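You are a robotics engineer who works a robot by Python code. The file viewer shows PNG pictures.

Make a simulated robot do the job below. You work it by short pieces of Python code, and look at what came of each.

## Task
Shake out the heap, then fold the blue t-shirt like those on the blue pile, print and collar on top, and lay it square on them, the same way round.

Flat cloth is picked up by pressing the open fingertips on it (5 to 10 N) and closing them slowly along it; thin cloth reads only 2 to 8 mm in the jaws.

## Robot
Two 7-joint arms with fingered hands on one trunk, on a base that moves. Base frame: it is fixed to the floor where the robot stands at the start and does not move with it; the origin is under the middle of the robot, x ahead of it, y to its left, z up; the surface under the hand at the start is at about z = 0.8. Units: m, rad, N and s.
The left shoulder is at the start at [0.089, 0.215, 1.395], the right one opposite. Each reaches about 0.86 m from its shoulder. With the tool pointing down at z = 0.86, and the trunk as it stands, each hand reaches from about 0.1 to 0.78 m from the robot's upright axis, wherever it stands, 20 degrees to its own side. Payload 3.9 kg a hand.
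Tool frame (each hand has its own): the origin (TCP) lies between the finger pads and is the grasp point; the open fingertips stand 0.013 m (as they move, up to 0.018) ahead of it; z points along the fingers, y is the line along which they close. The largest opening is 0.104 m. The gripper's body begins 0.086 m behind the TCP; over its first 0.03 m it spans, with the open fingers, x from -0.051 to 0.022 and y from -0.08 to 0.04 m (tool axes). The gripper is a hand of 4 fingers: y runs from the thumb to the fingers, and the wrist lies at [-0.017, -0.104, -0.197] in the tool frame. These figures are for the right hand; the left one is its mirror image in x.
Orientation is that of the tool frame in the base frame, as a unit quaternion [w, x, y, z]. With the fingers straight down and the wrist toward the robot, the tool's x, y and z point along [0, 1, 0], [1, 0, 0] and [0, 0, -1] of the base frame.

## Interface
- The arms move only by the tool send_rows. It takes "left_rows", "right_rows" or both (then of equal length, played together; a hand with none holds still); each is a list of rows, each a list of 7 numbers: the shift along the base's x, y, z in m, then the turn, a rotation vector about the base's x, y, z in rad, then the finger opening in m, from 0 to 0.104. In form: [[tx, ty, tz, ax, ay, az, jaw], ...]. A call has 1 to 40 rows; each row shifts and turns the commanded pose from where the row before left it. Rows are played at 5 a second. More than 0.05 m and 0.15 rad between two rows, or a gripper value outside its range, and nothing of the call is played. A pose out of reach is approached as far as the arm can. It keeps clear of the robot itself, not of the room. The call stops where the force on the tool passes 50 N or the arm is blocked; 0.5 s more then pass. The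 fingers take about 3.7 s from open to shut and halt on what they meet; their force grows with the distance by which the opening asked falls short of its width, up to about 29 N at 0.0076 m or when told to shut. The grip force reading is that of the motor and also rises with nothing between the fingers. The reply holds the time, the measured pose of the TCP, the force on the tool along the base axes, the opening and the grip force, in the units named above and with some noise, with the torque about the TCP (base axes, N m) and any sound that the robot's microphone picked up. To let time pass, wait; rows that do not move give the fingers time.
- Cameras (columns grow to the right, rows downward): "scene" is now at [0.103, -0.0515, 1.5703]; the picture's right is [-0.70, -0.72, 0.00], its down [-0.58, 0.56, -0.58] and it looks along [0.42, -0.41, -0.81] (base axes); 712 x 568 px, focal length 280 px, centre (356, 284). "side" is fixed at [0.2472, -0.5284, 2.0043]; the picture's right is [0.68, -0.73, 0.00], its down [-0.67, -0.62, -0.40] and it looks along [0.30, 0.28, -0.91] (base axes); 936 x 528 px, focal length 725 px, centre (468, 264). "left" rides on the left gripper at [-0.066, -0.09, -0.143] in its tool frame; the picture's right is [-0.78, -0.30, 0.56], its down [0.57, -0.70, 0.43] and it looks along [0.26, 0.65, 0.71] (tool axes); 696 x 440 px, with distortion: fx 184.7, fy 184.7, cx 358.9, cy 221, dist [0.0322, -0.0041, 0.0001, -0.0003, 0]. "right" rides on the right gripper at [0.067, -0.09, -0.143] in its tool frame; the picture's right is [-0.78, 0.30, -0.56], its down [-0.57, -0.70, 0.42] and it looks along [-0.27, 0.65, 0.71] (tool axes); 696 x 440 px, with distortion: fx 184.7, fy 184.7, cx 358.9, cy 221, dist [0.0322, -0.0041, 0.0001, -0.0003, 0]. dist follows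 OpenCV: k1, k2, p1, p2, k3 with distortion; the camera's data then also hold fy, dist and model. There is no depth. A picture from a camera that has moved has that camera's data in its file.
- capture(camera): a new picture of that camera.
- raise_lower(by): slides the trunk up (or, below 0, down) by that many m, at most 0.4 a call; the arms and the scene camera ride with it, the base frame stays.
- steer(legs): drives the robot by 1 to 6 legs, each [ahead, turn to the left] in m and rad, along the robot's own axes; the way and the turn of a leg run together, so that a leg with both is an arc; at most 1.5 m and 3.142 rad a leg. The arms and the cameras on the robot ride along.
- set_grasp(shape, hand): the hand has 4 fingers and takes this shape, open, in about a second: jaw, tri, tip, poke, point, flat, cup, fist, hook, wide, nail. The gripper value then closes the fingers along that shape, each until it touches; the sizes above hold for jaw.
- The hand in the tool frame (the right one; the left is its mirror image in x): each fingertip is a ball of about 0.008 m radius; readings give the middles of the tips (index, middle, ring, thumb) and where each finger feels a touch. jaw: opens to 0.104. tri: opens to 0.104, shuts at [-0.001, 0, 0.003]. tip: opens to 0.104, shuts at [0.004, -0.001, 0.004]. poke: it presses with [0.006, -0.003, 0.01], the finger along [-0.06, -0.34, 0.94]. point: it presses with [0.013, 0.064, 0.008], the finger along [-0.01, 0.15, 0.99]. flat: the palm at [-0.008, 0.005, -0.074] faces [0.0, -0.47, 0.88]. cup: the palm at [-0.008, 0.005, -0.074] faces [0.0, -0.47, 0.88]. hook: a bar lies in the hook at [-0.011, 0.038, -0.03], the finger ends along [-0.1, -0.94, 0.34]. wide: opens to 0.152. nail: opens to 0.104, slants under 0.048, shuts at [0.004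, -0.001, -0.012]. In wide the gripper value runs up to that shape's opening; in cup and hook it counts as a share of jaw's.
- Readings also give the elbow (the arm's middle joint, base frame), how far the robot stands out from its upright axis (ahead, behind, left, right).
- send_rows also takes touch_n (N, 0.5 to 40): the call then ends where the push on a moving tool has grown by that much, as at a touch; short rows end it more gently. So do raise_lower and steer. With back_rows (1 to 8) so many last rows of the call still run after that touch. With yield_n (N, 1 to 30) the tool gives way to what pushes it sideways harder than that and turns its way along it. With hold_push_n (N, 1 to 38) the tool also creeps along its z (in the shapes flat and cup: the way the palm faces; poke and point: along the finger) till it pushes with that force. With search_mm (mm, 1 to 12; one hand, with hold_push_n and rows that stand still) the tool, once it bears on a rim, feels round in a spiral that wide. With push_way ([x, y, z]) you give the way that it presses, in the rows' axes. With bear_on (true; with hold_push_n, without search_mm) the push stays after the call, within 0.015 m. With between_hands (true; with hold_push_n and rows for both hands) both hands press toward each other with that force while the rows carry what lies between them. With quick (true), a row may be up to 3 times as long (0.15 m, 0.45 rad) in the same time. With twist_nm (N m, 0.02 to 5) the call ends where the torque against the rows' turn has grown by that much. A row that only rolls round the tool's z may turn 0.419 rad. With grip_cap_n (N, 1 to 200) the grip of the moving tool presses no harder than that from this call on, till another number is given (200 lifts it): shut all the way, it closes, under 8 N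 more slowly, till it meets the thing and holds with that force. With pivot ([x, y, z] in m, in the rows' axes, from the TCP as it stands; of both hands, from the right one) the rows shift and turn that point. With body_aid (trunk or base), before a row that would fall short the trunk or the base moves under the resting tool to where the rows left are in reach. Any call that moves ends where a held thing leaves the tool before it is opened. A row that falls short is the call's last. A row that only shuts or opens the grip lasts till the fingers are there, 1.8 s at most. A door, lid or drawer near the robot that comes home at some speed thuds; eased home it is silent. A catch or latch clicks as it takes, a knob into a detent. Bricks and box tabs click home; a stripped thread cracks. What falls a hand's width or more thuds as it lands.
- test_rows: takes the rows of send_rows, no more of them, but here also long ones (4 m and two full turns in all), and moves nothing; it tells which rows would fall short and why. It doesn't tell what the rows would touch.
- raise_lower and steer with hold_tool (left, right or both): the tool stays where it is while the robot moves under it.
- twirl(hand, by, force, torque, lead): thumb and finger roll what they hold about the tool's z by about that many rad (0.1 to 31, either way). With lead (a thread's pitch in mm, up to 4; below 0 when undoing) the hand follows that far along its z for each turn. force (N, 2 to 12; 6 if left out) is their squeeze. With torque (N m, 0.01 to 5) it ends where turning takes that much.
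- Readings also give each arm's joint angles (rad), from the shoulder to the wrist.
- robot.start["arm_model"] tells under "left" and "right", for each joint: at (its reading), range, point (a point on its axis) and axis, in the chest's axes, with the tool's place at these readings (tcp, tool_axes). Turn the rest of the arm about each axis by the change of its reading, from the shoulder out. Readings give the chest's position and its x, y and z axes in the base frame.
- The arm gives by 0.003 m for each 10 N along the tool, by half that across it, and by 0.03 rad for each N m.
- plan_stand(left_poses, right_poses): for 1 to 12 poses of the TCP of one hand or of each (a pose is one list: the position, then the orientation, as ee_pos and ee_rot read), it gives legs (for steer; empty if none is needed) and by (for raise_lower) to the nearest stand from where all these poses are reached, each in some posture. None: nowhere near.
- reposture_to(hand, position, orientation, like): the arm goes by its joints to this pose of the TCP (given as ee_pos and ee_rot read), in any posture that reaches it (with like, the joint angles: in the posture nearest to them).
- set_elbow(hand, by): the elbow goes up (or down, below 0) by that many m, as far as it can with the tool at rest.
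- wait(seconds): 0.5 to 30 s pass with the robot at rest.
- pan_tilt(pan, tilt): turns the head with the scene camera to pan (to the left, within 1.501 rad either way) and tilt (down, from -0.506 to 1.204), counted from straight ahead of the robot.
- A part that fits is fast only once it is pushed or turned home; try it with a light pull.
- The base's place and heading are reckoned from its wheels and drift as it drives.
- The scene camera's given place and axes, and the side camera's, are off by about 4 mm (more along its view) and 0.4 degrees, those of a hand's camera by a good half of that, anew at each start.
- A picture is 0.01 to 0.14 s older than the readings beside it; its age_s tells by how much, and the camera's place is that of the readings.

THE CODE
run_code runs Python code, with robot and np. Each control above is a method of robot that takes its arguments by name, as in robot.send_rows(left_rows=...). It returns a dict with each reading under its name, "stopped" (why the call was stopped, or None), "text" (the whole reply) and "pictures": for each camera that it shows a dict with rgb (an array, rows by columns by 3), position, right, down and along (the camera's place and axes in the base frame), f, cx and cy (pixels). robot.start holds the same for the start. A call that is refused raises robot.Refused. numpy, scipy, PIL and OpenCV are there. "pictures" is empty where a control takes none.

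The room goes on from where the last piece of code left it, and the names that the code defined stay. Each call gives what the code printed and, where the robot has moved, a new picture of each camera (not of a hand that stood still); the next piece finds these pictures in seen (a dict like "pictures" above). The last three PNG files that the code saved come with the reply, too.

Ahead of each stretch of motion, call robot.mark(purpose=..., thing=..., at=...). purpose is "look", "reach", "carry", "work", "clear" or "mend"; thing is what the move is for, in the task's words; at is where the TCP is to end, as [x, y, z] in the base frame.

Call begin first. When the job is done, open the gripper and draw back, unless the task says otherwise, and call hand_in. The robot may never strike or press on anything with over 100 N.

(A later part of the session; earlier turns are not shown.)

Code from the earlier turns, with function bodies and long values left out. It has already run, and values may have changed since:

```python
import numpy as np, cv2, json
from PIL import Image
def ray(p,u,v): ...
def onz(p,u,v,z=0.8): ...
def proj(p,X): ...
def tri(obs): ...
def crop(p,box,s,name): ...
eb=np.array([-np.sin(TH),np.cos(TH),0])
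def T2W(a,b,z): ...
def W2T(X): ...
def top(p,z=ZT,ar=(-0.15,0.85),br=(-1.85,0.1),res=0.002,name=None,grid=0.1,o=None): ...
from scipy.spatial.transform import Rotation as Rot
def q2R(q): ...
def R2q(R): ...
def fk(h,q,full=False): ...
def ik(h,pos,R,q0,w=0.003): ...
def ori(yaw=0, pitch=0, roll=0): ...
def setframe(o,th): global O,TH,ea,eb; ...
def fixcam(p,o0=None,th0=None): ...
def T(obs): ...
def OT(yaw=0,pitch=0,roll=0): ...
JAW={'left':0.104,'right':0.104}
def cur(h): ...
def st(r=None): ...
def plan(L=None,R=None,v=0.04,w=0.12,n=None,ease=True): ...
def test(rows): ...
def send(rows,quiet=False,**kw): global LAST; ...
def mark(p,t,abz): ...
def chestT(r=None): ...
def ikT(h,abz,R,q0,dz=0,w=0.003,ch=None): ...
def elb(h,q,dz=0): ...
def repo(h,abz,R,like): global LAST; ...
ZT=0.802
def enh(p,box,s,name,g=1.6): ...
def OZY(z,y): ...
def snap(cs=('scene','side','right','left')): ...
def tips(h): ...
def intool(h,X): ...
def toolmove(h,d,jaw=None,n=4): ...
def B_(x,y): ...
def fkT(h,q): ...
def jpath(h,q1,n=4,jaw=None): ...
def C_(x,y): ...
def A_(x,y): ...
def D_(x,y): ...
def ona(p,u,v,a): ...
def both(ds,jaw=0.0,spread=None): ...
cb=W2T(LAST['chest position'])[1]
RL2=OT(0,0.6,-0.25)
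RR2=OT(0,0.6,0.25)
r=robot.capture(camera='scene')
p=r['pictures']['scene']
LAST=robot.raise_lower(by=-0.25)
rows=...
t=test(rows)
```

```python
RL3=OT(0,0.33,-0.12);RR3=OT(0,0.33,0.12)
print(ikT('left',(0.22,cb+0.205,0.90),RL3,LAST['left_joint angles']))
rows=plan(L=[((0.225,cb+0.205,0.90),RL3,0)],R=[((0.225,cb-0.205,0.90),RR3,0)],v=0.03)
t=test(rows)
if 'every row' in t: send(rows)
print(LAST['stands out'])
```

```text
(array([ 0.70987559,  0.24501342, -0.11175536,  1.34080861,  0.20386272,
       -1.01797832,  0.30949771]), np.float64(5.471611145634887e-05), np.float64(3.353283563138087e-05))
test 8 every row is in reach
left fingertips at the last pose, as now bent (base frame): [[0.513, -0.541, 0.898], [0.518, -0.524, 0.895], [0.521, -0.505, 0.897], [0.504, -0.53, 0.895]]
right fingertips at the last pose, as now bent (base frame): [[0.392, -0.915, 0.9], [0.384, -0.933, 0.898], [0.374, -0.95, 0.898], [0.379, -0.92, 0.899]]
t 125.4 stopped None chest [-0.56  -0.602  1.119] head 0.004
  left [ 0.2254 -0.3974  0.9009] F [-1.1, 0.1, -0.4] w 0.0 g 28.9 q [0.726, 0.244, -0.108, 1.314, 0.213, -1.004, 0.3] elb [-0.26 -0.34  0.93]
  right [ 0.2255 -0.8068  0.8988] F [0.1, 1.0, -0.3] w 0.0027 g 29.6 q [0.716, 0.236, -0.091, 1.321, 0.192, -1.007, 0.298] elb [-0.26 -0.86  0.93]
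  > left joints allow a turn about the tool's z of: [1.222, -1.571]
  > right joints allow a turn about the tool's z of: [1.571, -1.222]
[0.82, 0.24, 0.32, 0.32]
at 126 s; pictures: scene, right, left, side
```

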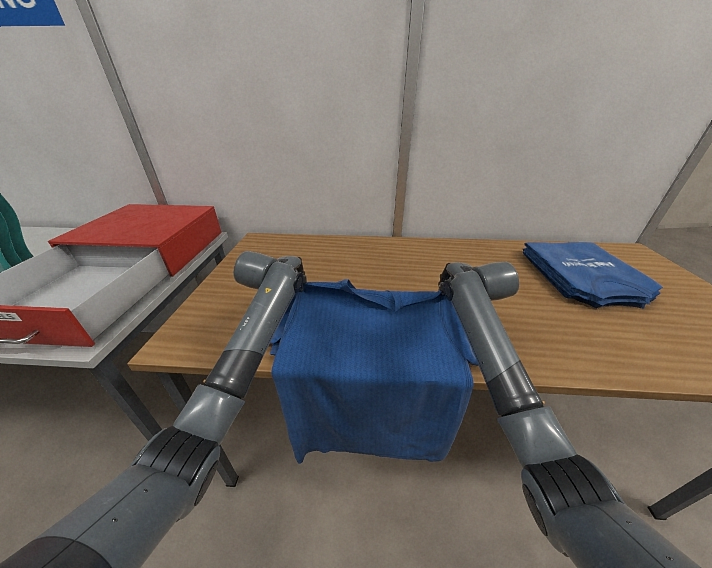

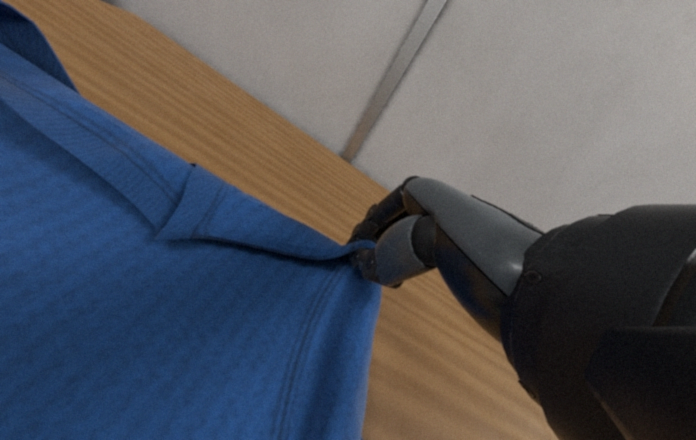

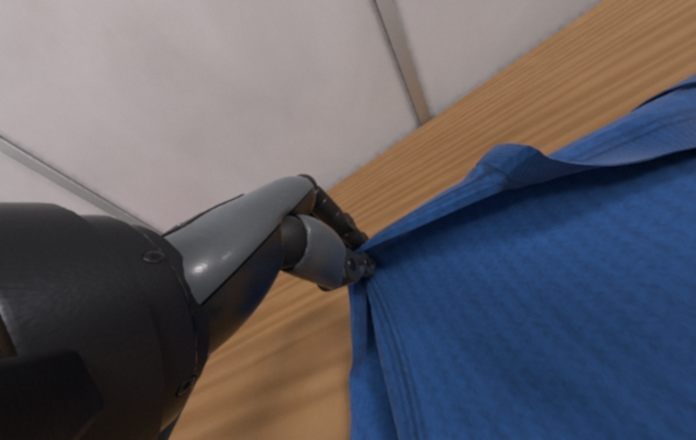

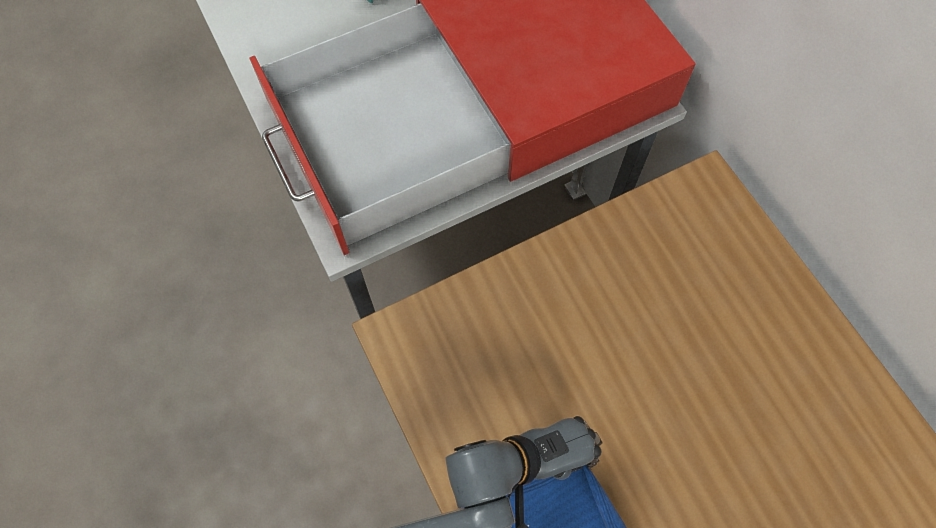

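```python
LAST=robot.steer(legs=[[0.35,-0.004]]);st()
LAST=robot.pan_tilt(pan=0.0,tilt=0.95);st()
```

```text
t 128.7 stopped None chest [-0.208 -0.602  1.119] head -0.013
  left [ 0.5806 -0.4098  0.8998] F [-0.6, -0.1, -0.2] w 0.0 g 28.9 q [0.726, 0.244, -0.108, 1.314, 0.211, -1.002, 0.302] elb [ 0.09 -0.35  0.93]
  right [ 0.5748 -0.8189  0.8985] F [0.6, 0.7, 0.0] w 0.0027 g 29.3 q [0.719, 0.236, -0.091, 1.318, 0.192, -1.005, 0.298] elb [ 0.08 -0.87  0.93]
t 130.2 stopped None chest [-0.209 -0.603  1.119] head -0.013
  left [ 0.5799 -0.4097  0.9007] F [-0.6, -0.1, -0.2] w 0.0 g 28.7 q [0.726, 0.244, -0.108, 1.314, 0.211, -1.002, 0.302] elb [ 0.09 -0.35  0.93]
  right [ 0.5745 -0.8187  0.8993] F [0.7, 0.6, -0.2] w 0.0027 g 29.2 q [0.719, 0.236, -0.091, 1.318, 0.192, -1.005, 0.298] elb [ 0.08 -0.87  0.93]
at 130 s; pictures: scene, right, left, side
```

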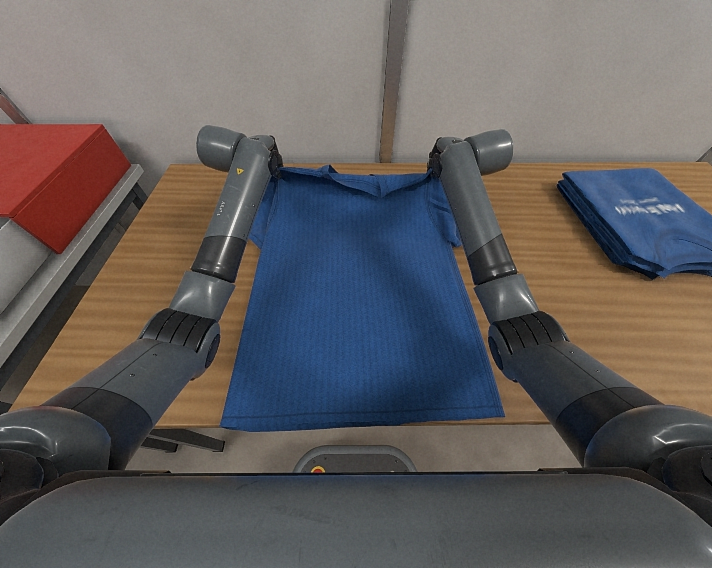

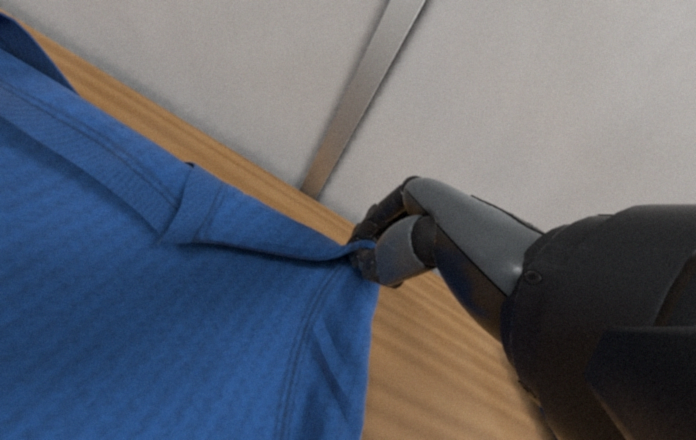

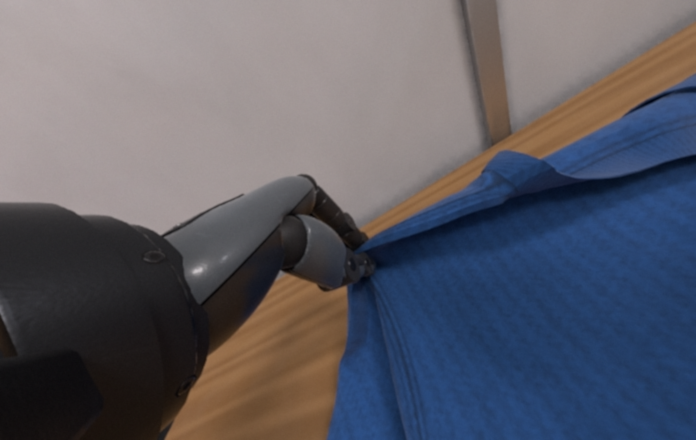

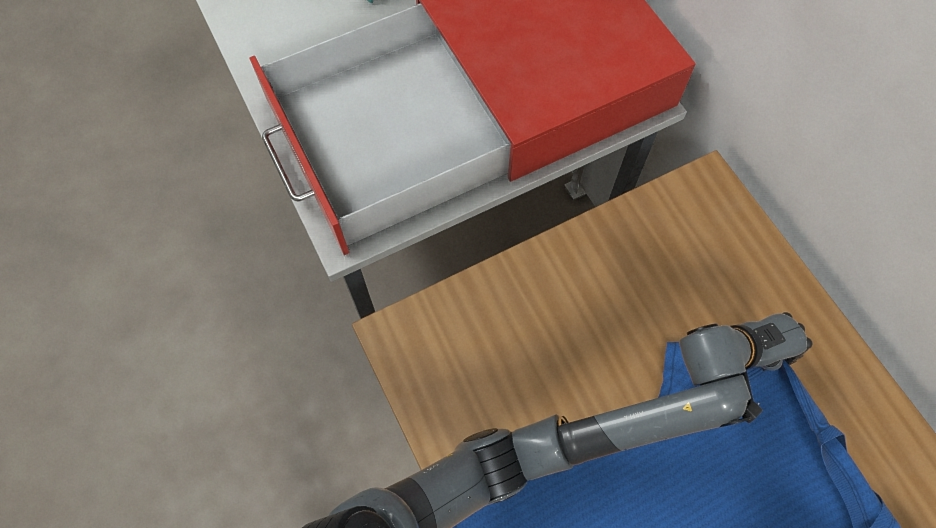

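```python
def sc(p,dv=2.0,du_=-0.5):
    q=dict(p);q['cy']=p['cy']+dv;q['cx']=p['cx']+du_;return q
p=sc(seen['scene'])
for n,uv in dict(edgeL=(170,426),edgeR=(550,423),farL=(170,164),farR=(600,163),hemL=(221,427),hemR=(504,416),sideL=(250,295),sideR=(472,300)).items(): print(n,np.round(W2T(onz(p,*uv,ZT)),3))
top(p,z=ZT+0.003,ar=(-0.1,0.8),br=(-1.1,-0.1),res=0.001,name='a.png')
for pitch in (0.1,0,-0.1,-0.2,-0.3):
    print(pitch,ikT('left',(0.60,cb+0.195,0.825),OT(0,pitch,-0.1),LAST['left_joint angles'])[1:])
```

```text
edgeL [-0.001 -0.294  0.802]
edgeR [-0.003 -0.932  0.802]
farL [ 0.785 -0.002  0.802]
farR [ 0.775 -1.423  0.802]
hemL [-0.003 -0.38   0.802]
hemR [ 0.009 -0.858  0.802]
sideL [ 0.262 -0.373  0.802]
sideR [ 0.244 -0.863  0.802]
0.1 (np.float64(5.2874891019195975e-05), np.float64(9.266742584521914e-05))
0 (np.float64(0.00010404386136545189), np.float64(0.0002111715080111555))
-0.1 (np.float64(0.0009310942099762004), np.float64(0.001960962291621646))
-0.2 (np.float64(0.011570308594707418), np.float64(0.02561503894451311))
-0.3 (np.float64(0.024974206059592226), np.float64(0.05729860262368085))
at 130 s; pictures: a.png
```

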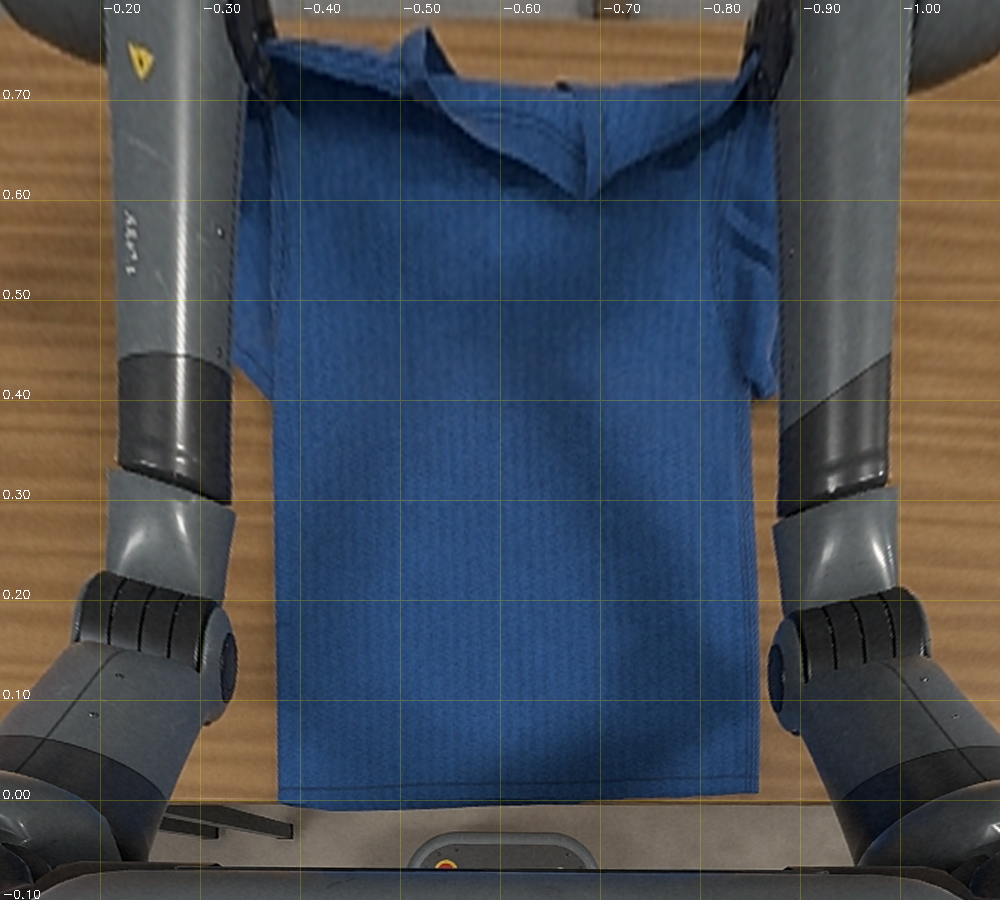

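```python
rows=plan(L=[((0.604,-0.412,0.828),OT(0,0.03,-0.05),0)],R=[((0.594,-0.816,0.828),OT(0,0.0,0.05),0)],v=0.018,w=0.06)
t=test(rows)
if 'every row' in t: send(rows)
top(sc(robot.capture(camera='scene')['pictures']['scene']),z=ZT+0.003,ar=(-0.1,0.8),br=(-1.1,-0.1),res=0.001,name='a.png');
```

```text
test 8 every row is in reach
left fingertips at the last pose, as now bent (base frame): [[0.866, -0.676, 0.823], [0.871, -0.659, 0.822], [0.874, -0.641, 0.826], [0.857, -0.666, 0.824]]
right fingertips at the last pose, as now bent (base frame): [[0.737, -1.043, 0.825], [0.729, -1.06, 0.825], [0.719, -1.077, 0.827], [0.724, -1.047, 0.828]]
t 132.6 stopped None chest [-0.209 -0.602  1.119] head -0.013
  left [ 0.6037 -0.4117  0.8278] F [-0.5, 0.4, 0.1] w 0.0 g 29.5 q [1.04, 0.222, -0.185, 0.695, 0.295, -1.004, 0.276] elb [ 0.14 -0.38  1.  ]
  right [ 0.5932 -0.8166  0.8289] F [0.4, 0.4, 0.1] w 0.0027 g 29.1 q [1.038, 0.229, -0.166, 0.709, 0.309, -1.044, 0.237] elb [ 0.14 -0.84  1.01]
  > left joints allow a turn about the tool's z of: [0.349, -0.698]
  > right joints allow a turn about the tool's z of: [0.698, -0.349]
at 133 s; pictures: scene, right, left, side, a.png
```

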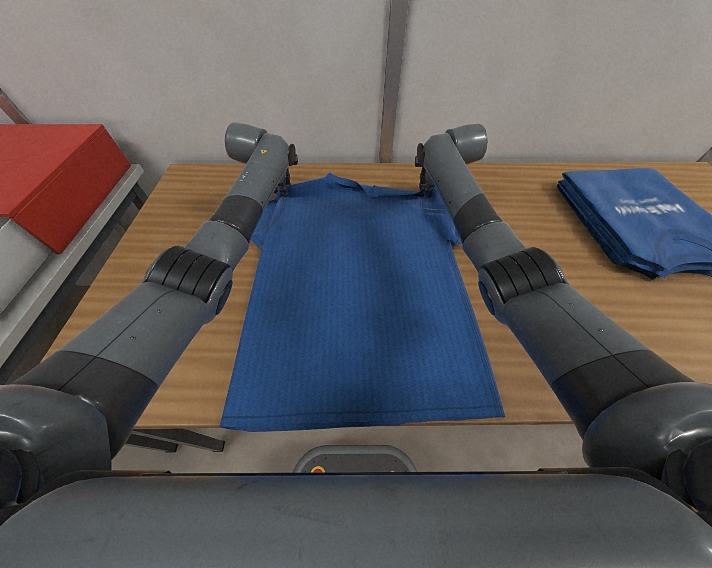

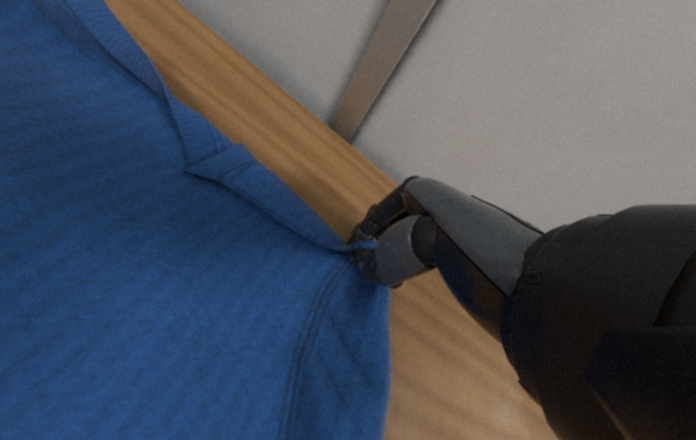

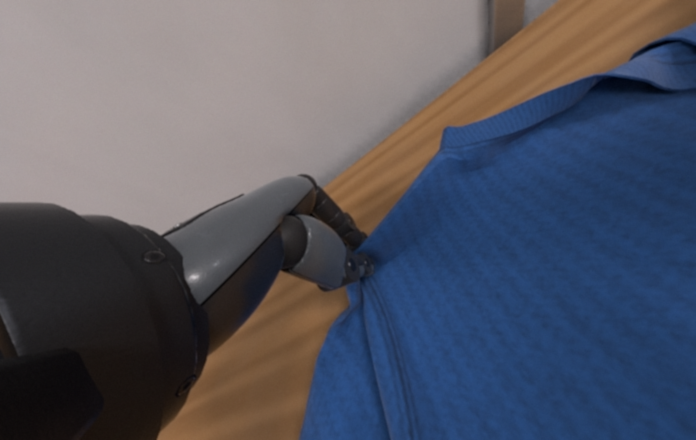

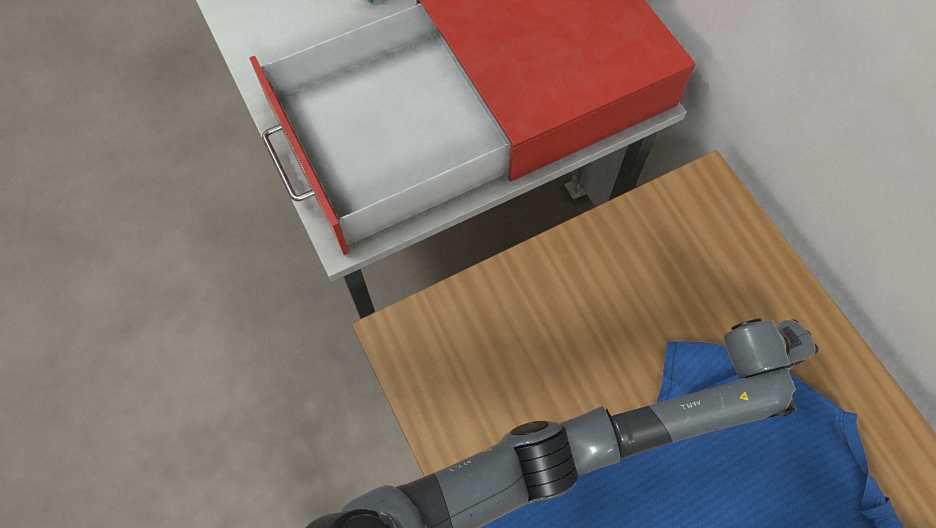

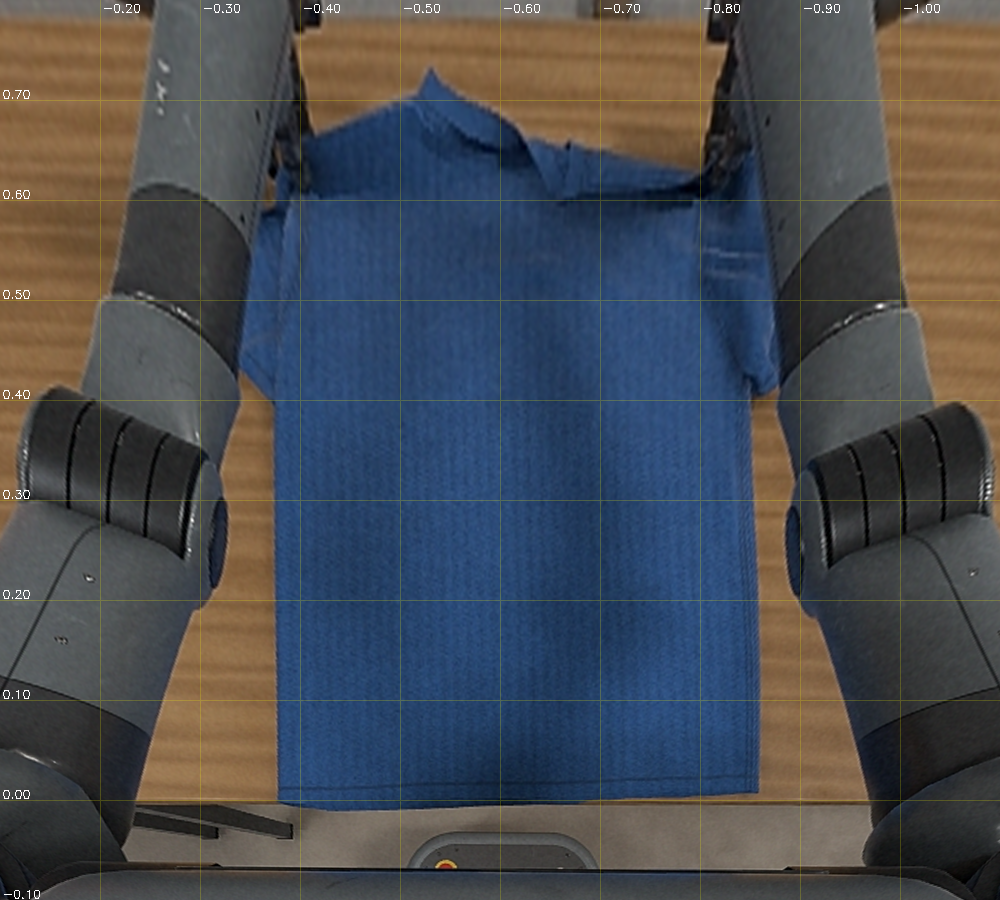

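```python
mark('clear','blue t-shirt',(0.5,-0.22,0.95))
rows=plan(L=[((0.613,-0.412,0.831),OT(0,0.08,-0.05),0.02),((0.622,-0.408,0.86),OT(0,0.15,0),0.035)],R=[((0.606,-0.816,0.831),OT(0,0.06,0.05),0.02),((0.622,-0.818,0.86),OT(0,0.15,0),0.035)],v=0.006,w=0.03,ease=False)
for h in rows: rows[h]=[[0,0,0,0,0,0,0.012]]+[r[:6]+[max(r[6],0.014)] for r in rows[h]]
send(rows)
rows=plan(L=[((0.58,-0.35,0.93),OT(-0.2,0.2,0),0.05),((0.46,-0.17,0.96),OT(-0.6,0.15,0),0.06)],R=[((0.58,-0.88,0.93),OT(0.2,0.2,0),0.05),((0.40,-1.03,0.98),OT(0.6,0.15,0),0.06)],v=0.035)
t=test(rows)
if 'every row' in t: send(rows)
Q1=snap()
top(sc(Q1['scene']),z=ZT+0.003,ar=(-0.1,0.8),br=(-1.1,-0.1),res=0.001,name='a.png');
```

```text
t 136.3 stopped None chest [-0.209 -0.602  1.118] head -0.013
  left [ 0.6219 -0.4082  0.8593] F [-0.2, 0.5, -0.3] w 0.0354 g 0.0 q [1.028, 0.23, -0.208, 0.759, 0.211, -0.948, 0.325] elb [ 0.14 -0.37  1.  ]
  right [ 0.6222 -0.8177  0.8588] F [0.3, 0.3, -0.2] w 0.0338 g 0.0 q [1.059, 0.232, -0.194, 0.702, 0.248, -0.92, 0.267] elb [ 0.14 -0.84  1.01]
  > left joints allow a turn about the tool's z of: [0.524, -0.698]
  > right joints allow a turn about the tool's z of: [0.698, -0.349]
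test 12 every row is in reach
left fingertips at the last pose, as now bent (base frame): [[0.814, -0.418, 0.96], [0.83, -0.406, 0.96], [0.848, -0.394, 0.963], [0.791, -0.372, 0.954]]
right fingertips at the last pose, as now bent (base frame): [[0.493, -1.172, 0.98], [0.5, -1.191, 0.98], [0.504, -1.211, 0.983], [0.447, -1.194, 0.974]]
t 139.2 stopped None chest [-0.209 -0.602  1.119] head -0.013
  left [ 0.4602 -0.1696  0.9604] F [-0.1, 0.5, 0.1] w 0.0581 g 0.1 q [0.71, 0.717, 0.272, 1.304, 1.025, -1.581, -0.634] elb [ 0.07 -0.21  0.99]
  right [ 0.3997 -1.0296  0.9804] F [0.8, 0.3, 0.1] w 0.0591 g 0.0 q [0.574, 0.682, 0.37, 1.595, 1.047, -1.705, -0.527] elb [ 0.03 -1.    0.96]
  > left joints allow a turn about the tool's z of: [0.698, -2.967]
  > right joints allow a turn about the tool's z of: [1.92, -1.222]
at 139 s; pictures: scene, right, left, side, a.png
```

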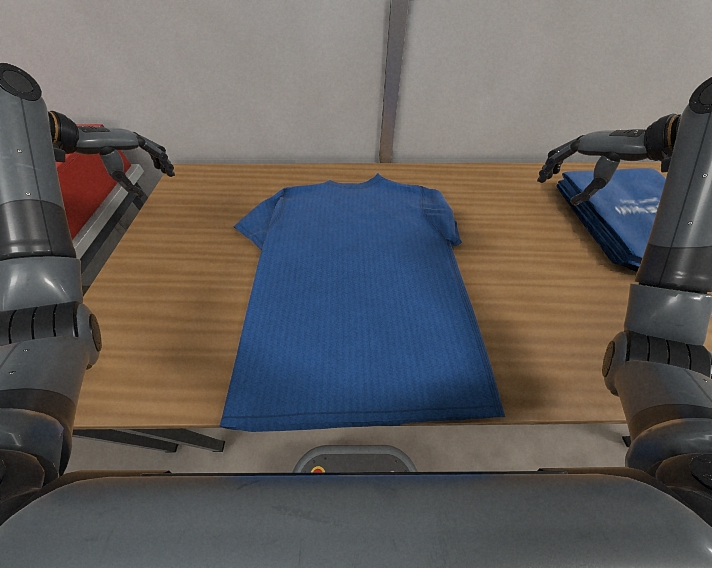

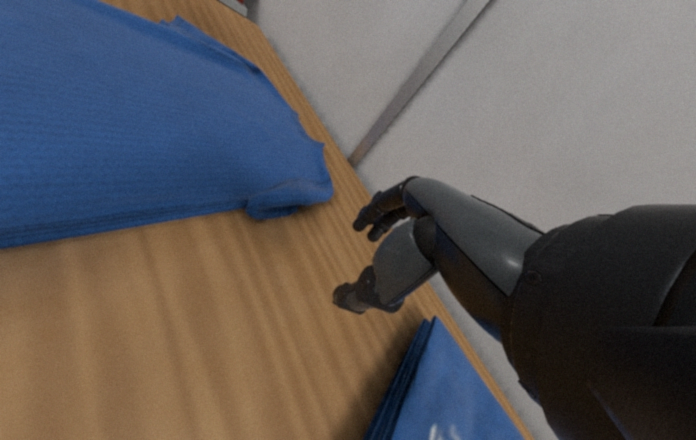

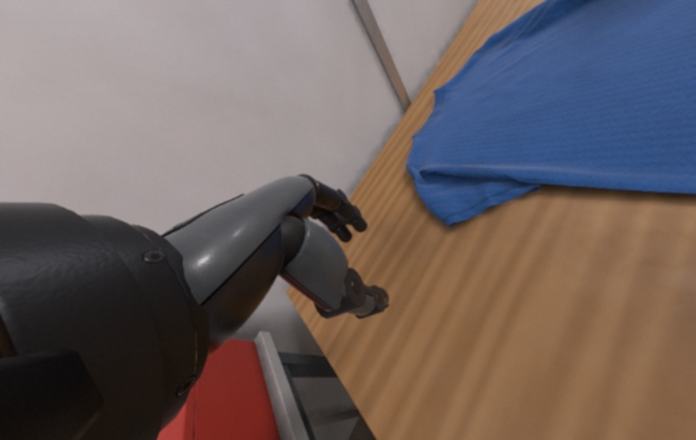

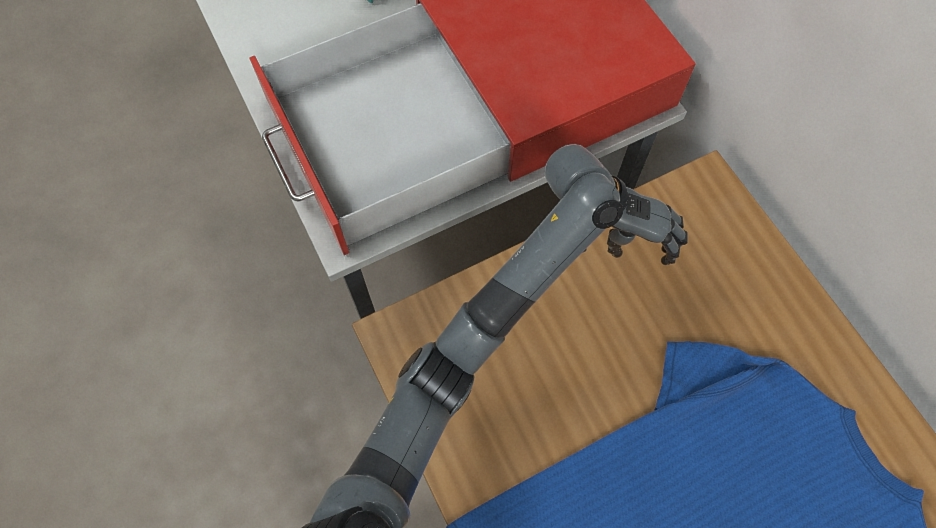

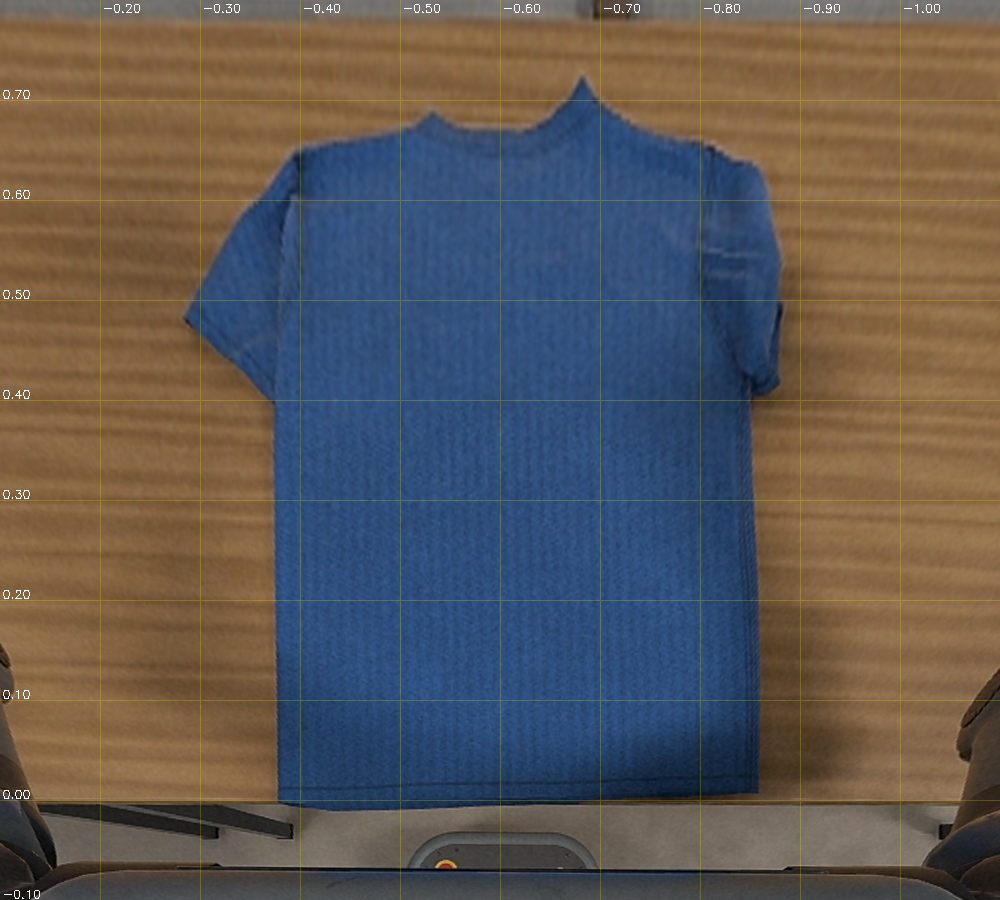

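```python
enh(Q1['right'],(220,120,360,240),8,'a.png',2.0)
enh(Q1['left'],(390,120,570,250),6,'b.png',1.9)
sd=fixcam(Q1['side'])
im=top(sd,z=ZT+0.003,ar=(0.3,0.75),br=(-0.72,-0.22),res=0.0005,grid=0.05);Image.fromarray(np.clip(im*1.5,0,255).astype(np.uint8)).save('c.png')
```

```text
at 139 s; pictures: a.png, b.png, c.png
```

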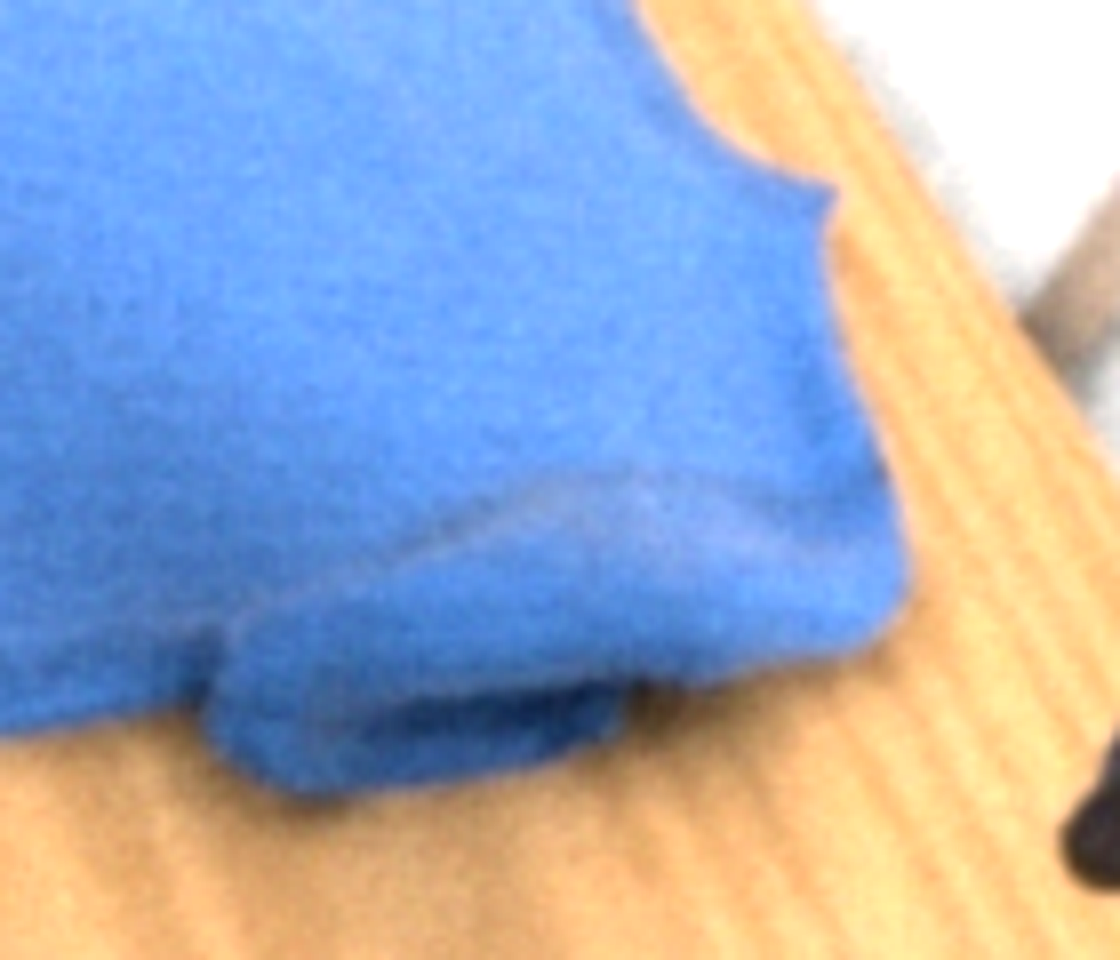

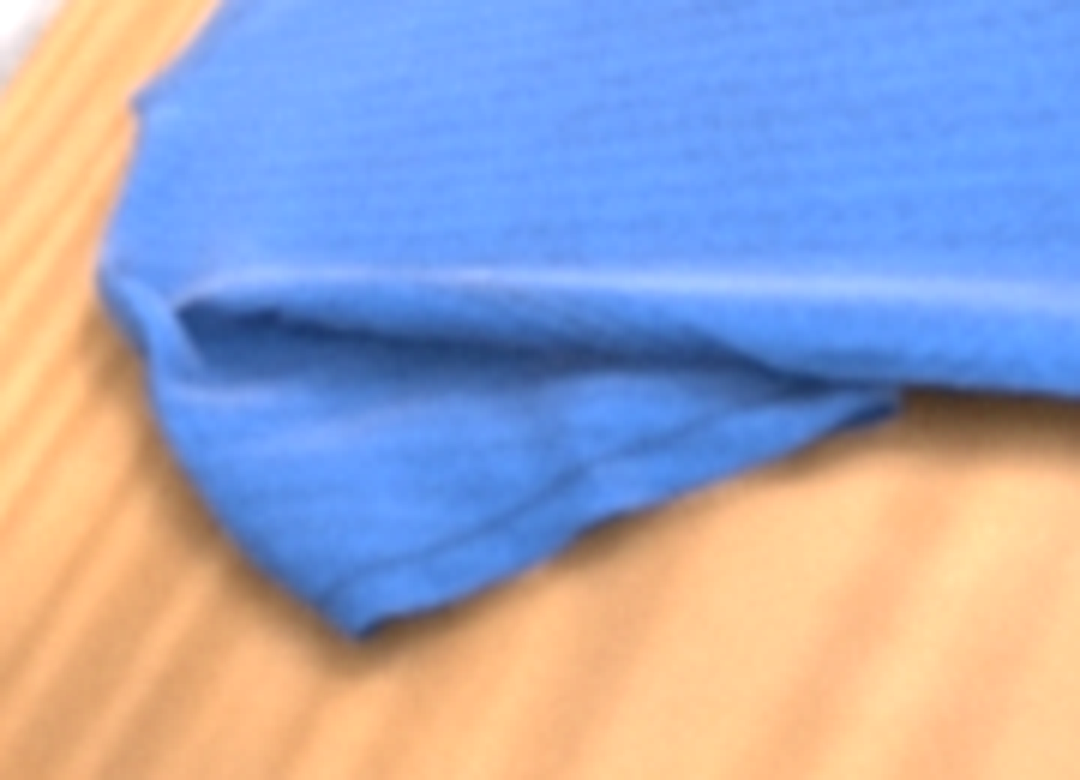

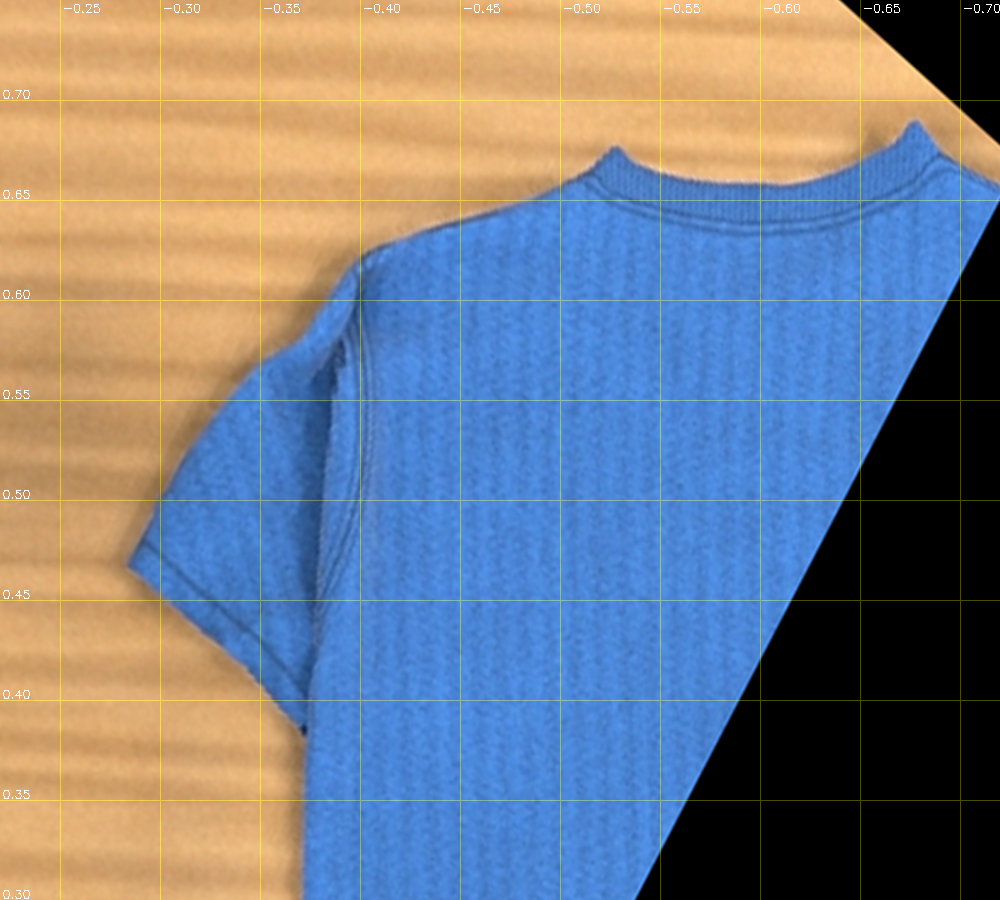

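```python
cz=LAST['chest position'][2]
def ok(h,abz,R,q0,dz):
    q,e,er=ikT(h,abz,R,q0,dz=dz);return (e<0.0015 and er<0.01),q,e
for chz in (1.17,1.22,1.27,1.32):
    dz=chz-cz;print('chest',chz)
    for nm,pt in(('start',(0.475,-0.305,0.817)),('end',(0.495,-0.673,0.83))):
        s=''
        for yaw in (-0.4,-0.8,-1.2,-1.57,-2.0):
            for tilt in (0,0.25,0.5):
                R=Rot.from_rotvec(-tilt*eb)*OT(yaw)
                g,q,e=ok('left',pt,R,[0.8,0.4,0,1.0,0.8,-1.0,-0.3],dz)
                s+=' %.1f/%.2f:%s'%(yaw,tilt,'Y' if g else '%.0f'%(e*1000))
        print('  ',nm,s)
    for nm,pt in(('hem0',(0.025,-0.393,0.817)),('hem1',(0.025,-0.57,0.83))):
        for yaw in (1.57,2.0):
            g,q,e=ok('right',pt,OT(yaw),[0.6,0.4,-1.0,1.6,0.5,-0.8,0.0],dz)
            c,Rc=chestT();pts=fk('right',q,True)[2]
            print('  ',nm,yaw,g,np.round(q,2),'elb',np.round(pts[3],2),'wr',np.round(pts[5],2))
```

```text
chest 1.17
   start  -0.4/0.00:Y -0.4/0.25:Y -0.4/0.50:Y -0.8/0.00:Y -0.8/0.25:Y -0.8/0.50:Y -1.2/0.00:Y -1.2/0.25:Y -1.2/0.50:Y -1.6/0.00:10 -1.6/0.25:Y -1.6/0.50:Y -2.0/0.00:32 -2.0/0.25:Y -2.0/0.50:Y
   end  -0.4/0.00:Y -0.4/0.25:Y -0.4/0.50:Y -0.8/0.00:Y -0.8/0.25:Y -0.8/0.50:Y -1.2/0.00:Y -1.2/0.25:Y -1.2/0.50:Y -1.6/0.00:20 -1.6/0.25:Y -1.6/0.50:Y -2.0/0.00:48 -2.0/0.25:17 -2.0/0.50:Y
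   hem0 1.57 True [ 0.56  0.18 -1.4   2.07  0.48 -1.24  0.18] elb [ 0.24 -0.23 -0.24] wr [ 0.25  0.11 -0.16]
   hem0 2.0 True [ 0.74  0.19 -1.35  2.    0.92 -1.19 -0.25] elb [ 0.28 -0.22 -0.21] wr [ 0.29  0.12 -0.16]
   hem1 1.57 True [-0.4   0.12 -0.93  2.48  0.24 -1.69 -0.75] elb [-0.03 -0.23 -0.27] wr [ 0.25 -0.07 -0.14]
   hem1 2.0 True [ 0.31  0.66 -1.05  2.48  0.97 -1.39 -0.53] elb [ 0.18 -0.37 -0.23] wr [ 0.29 -0.05 -0.14]
chest 1.22
   start  -0.4/0.00:Y -0.4/0.25:Y -0.4/0.50:Y -0.8/0.00:Y -0.8/0.25:Y -0.8/0.50:Y -1.2/0.00:Y -1.2/0.25:Y -1.2/0.50:Y -1.6/0.00:19 -1.6/0.25:Y -1.6/0.50:Y -2.0/0.00:41 -2.0/0.25:10 -2.0/0.50:Y
   end  -0.4/0.00:Y -0.4/0.25:Y -0.4/0.50:Y -0.8/0.00:Y -0.8/0.25:Y -0.8/0.50:Y -1.2/0.00:6 -1.2/0.25:Y -1.2/0.50:Y -1.6/0.00:29 -1.6/0.25:Y -1.6/0.50:Y -2.0/0.00:57 -2.0/0.25:26 -2.0/0.50:Y
   hem0 1.57 True [ 0.49  0.19 -1.44  1.96  0.42 -1.13  0.12] elb [ 0.22 -0.24 -0.25] wr [ 0.25  0.11 -0.21]
   hem0 2.0 True [ 0.68  0.18 -1.41  1.9   0.88 -1.1  -0.32] elb [ 0.27 -0.23 -0.22] wr [ 0.29  0.12 -0.21]
   hem1 1.57 True [ 0.32  0.82 -1.33  2.46  0.51 -1.03 -0.04] elb [ 0.17 -0.41 -0.2 ] wr [ 0.25 -0.07 -0.19]
   hem1 2.0 True [ 0.54  0.8  -1.32  2.4   0.97 -1.06 -0.48] elb [ 0.22 -0.4  -0.18] wr [ 0.29 -0.05 -0.19]
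chest 1.27
   start  -0.4/0.00:Y -0.4/0.25:Y -0.4/0.50:Y -0.8/0.00:Y -0.8/0.25:Y -0.8/0.50:Y -1.2/0.00:9 -1.2/0.25:Y -1.2/0.50:Y -1.6/0.00:31 -1.6/0.25:3 -1.6/0.50:Y -2.0/0.00:52 -2.0/0.25:21 -2.0/0.50:Y
   end  -0.4/0.00:Y -0.4/0.25:Y -0.4/0.50:Y -0.8/0.00:Y -0.8/0.25:Y -0.8/0.50:Y -1.2/0.00:19 -1.2/0.25:Y -1.2/0.50:Y -1.6/0.00:42 -1.6/0.25:13 -1.6/0.50:Y -2.0/0.00:68 -2.0/0.25:38 -2.0/0.50:8
   hem0 1.57 True [ 0.43  0.18 -1.47  1.84  0.39 -1.02  0.07] elb [ 0.2  -0.24 -0.26] wr [ 0.25  0.11 -0.26]
   hem0 2.0 True [ 0.63  0.17 -1.46  1.78  0.85 -1.01 -0.4 ] elb [ 0.25 -0.22 -0.23] wr [ 0.29  0.12 -0.26]
   hem1 1.57 True [ 0.29  0.79 -1.38  2.32  0.46 -0.92 -0.09] elb [ 0.16 -0.4  -0.21] wr [ 0.25 -0.07 -0.24]
   hem1 2.0 True [ 0.52  0.77 -1.4   2.27  0.93 -0.96 -0.54] elb [ 0.22 -0.39 -0.19] wr [ 0.29 -0.05 -0.24]
chest 1.32
   start  -0.4/0.00:Y -0.4/0.25:Y -0.4/0.50:Y -0.8/0.00:Y -0.8/0.25:Y -0.8/0.50:Y -1.2/0.00:24 -1.2/0.25:Y -1.2/0.50:Y -1.6/0.00:45 -1.6/0.25:19 -1.6/0.50:Y -2.0/0.00:65 -2.0/0.25:36 -2.0/0.50:8
   end  -0.4/0.00:5 -0.4/0.25:Y -0.4/0.50:Y -0.8/0.00:15 -0.8/0.25:Y -0.8/0.50:Y -1.2/0.00:35 -1.2/0.25:10 -1.2/0.50:Y -1.6/0.00:57 -1.6/0.25:30 -1.6/0.50:5 -2.0/0.00:82 -2.0/0.25:53 -2.0/0.50:25
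   hem0 1.57 True [ 0.37  0.16 -1.49  1.69  0.36 -0.9   0.01] elb [ 0.18 -0.23 -0.27] wr [ 0.25  0.11 -0.31]
   hem0 2.0 True [ 0.58  0.13 -1.49  1.63  0.85 -0.92 -0.49] elb [ 0.24 -0.22 -0.24] wr [ 0.29  0.12 -0.31]
   hem1 1.57 True [ 0.26  0.75 -1.41  2.17  0.44 -0.81 -0.14] elb [ 0.15 -0.4  -0.22] wr [ 0.25 -0.07 -0.29]
   hem1 2.0 True [ 0.5   0.73 -1.46  2.13  0.91 -0.87 -0.61] elb [ 0.21 -0.38 -0.2 ] wr [ 0.29 -0.05 -0.29]
at 139 s; pictures: none, as the robot has not moved
```

```python
mark('reach','left sleeve and left hem corner of the blue t-shirt',(0.453,-0.312,0.82))
LAST=robot.raise_lower(by=0.135);st()
def TL(yaw,tilt): return Rot.from_rotvec(-tilt*eb)*OT(yaw)
sL=(0.453,-0.312);hR=(0.032,-0.381)
wl=[((0.455,-0.24,0.98),OT(-0.7,0.05),0.06),((0.453,-0.30,0.90),OT(-0.76),0.06),((*sL,0.835),OT(-0.76),0.06)]
wr=[((0.18,-0.72,1.0),OT(1.15),0.05),((0.05,-0.44,0.92),OT(1.57),0.04),((*hR,0.835),OT(1.57),0.04)]
rows=plan(L=wl,R=wr,v=0.04)
t=test(rows)
wl2=wl+[((0.48,-0.33,0.90),TL(-0.85,0.05),0),((0.497,-0.47,0.95),TL(-1.15,0.15),0),((0.492,-0.64,0.835),TL(-1.5,0.3),0)]
wr2=wr+[((0.03,-0.42,0.855),OT(1.57),0),((0.03,-0.48,0.872),OT(1.57),0),((0.03,-0.545,0.83),OT(1.57),0)]
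t=test(plan(L=wl2,R=wr2,v=0.04))
```

```text
t 141.3 stopped None chest [-0.208 -0.602  1.253] head -0.013
  left [ 0.461  -0.1705  1.0944] F [-0.3, 0.4, 0.1] w 0.0583 g 0.1 q [0.709, 0.717, 0.271, 1.306, 1.026, -1.578, -0.634] elb [ 0.07 -0.21  1.12]
  right [ 0.401  -1.03    1.1143] F [1.0, 0.3, -0.1] w 0.0591 g 0.1 q [0.579, 0.677, 0.372, 1.59, 1.04, -1.71, -0.531] elb [ 0.04 -1.    1.09]
test 23 every row is in reach
left fingertips at the last pose, as now bent (base frame): [[0.761, -0.561, 0.832], [0.781, -0.552, 0.832], [0.8, -0.541, 0.835], [0.735, -0.489, 0.833]]
right fingertips at the last pose, as now bent (base frame): [[0.334, -0.415, 0.832], [0.355, -0.421, 0.832], [0.375, -0.429, 0.835], [0.32, -0.49, 0.833]]
test 35 every row is in reach
left fingertips at the last pose, as now bent (base frame): [[0.666, -0.881, 0.83], [0.685, -0.887, 0.837], [0.705, -0.891, 0.846], [0.695, -0.81, 0.832]]
right fingertips at the last pose, as now bent (base frame): [[0.28, -0.57, 0.827], [0.3, -0.576, 0.828], [0.32, -0.584, 0.831], [0.265, -0.644, 0.829]]
at 141 s; pictures: scene, right, left, side
```

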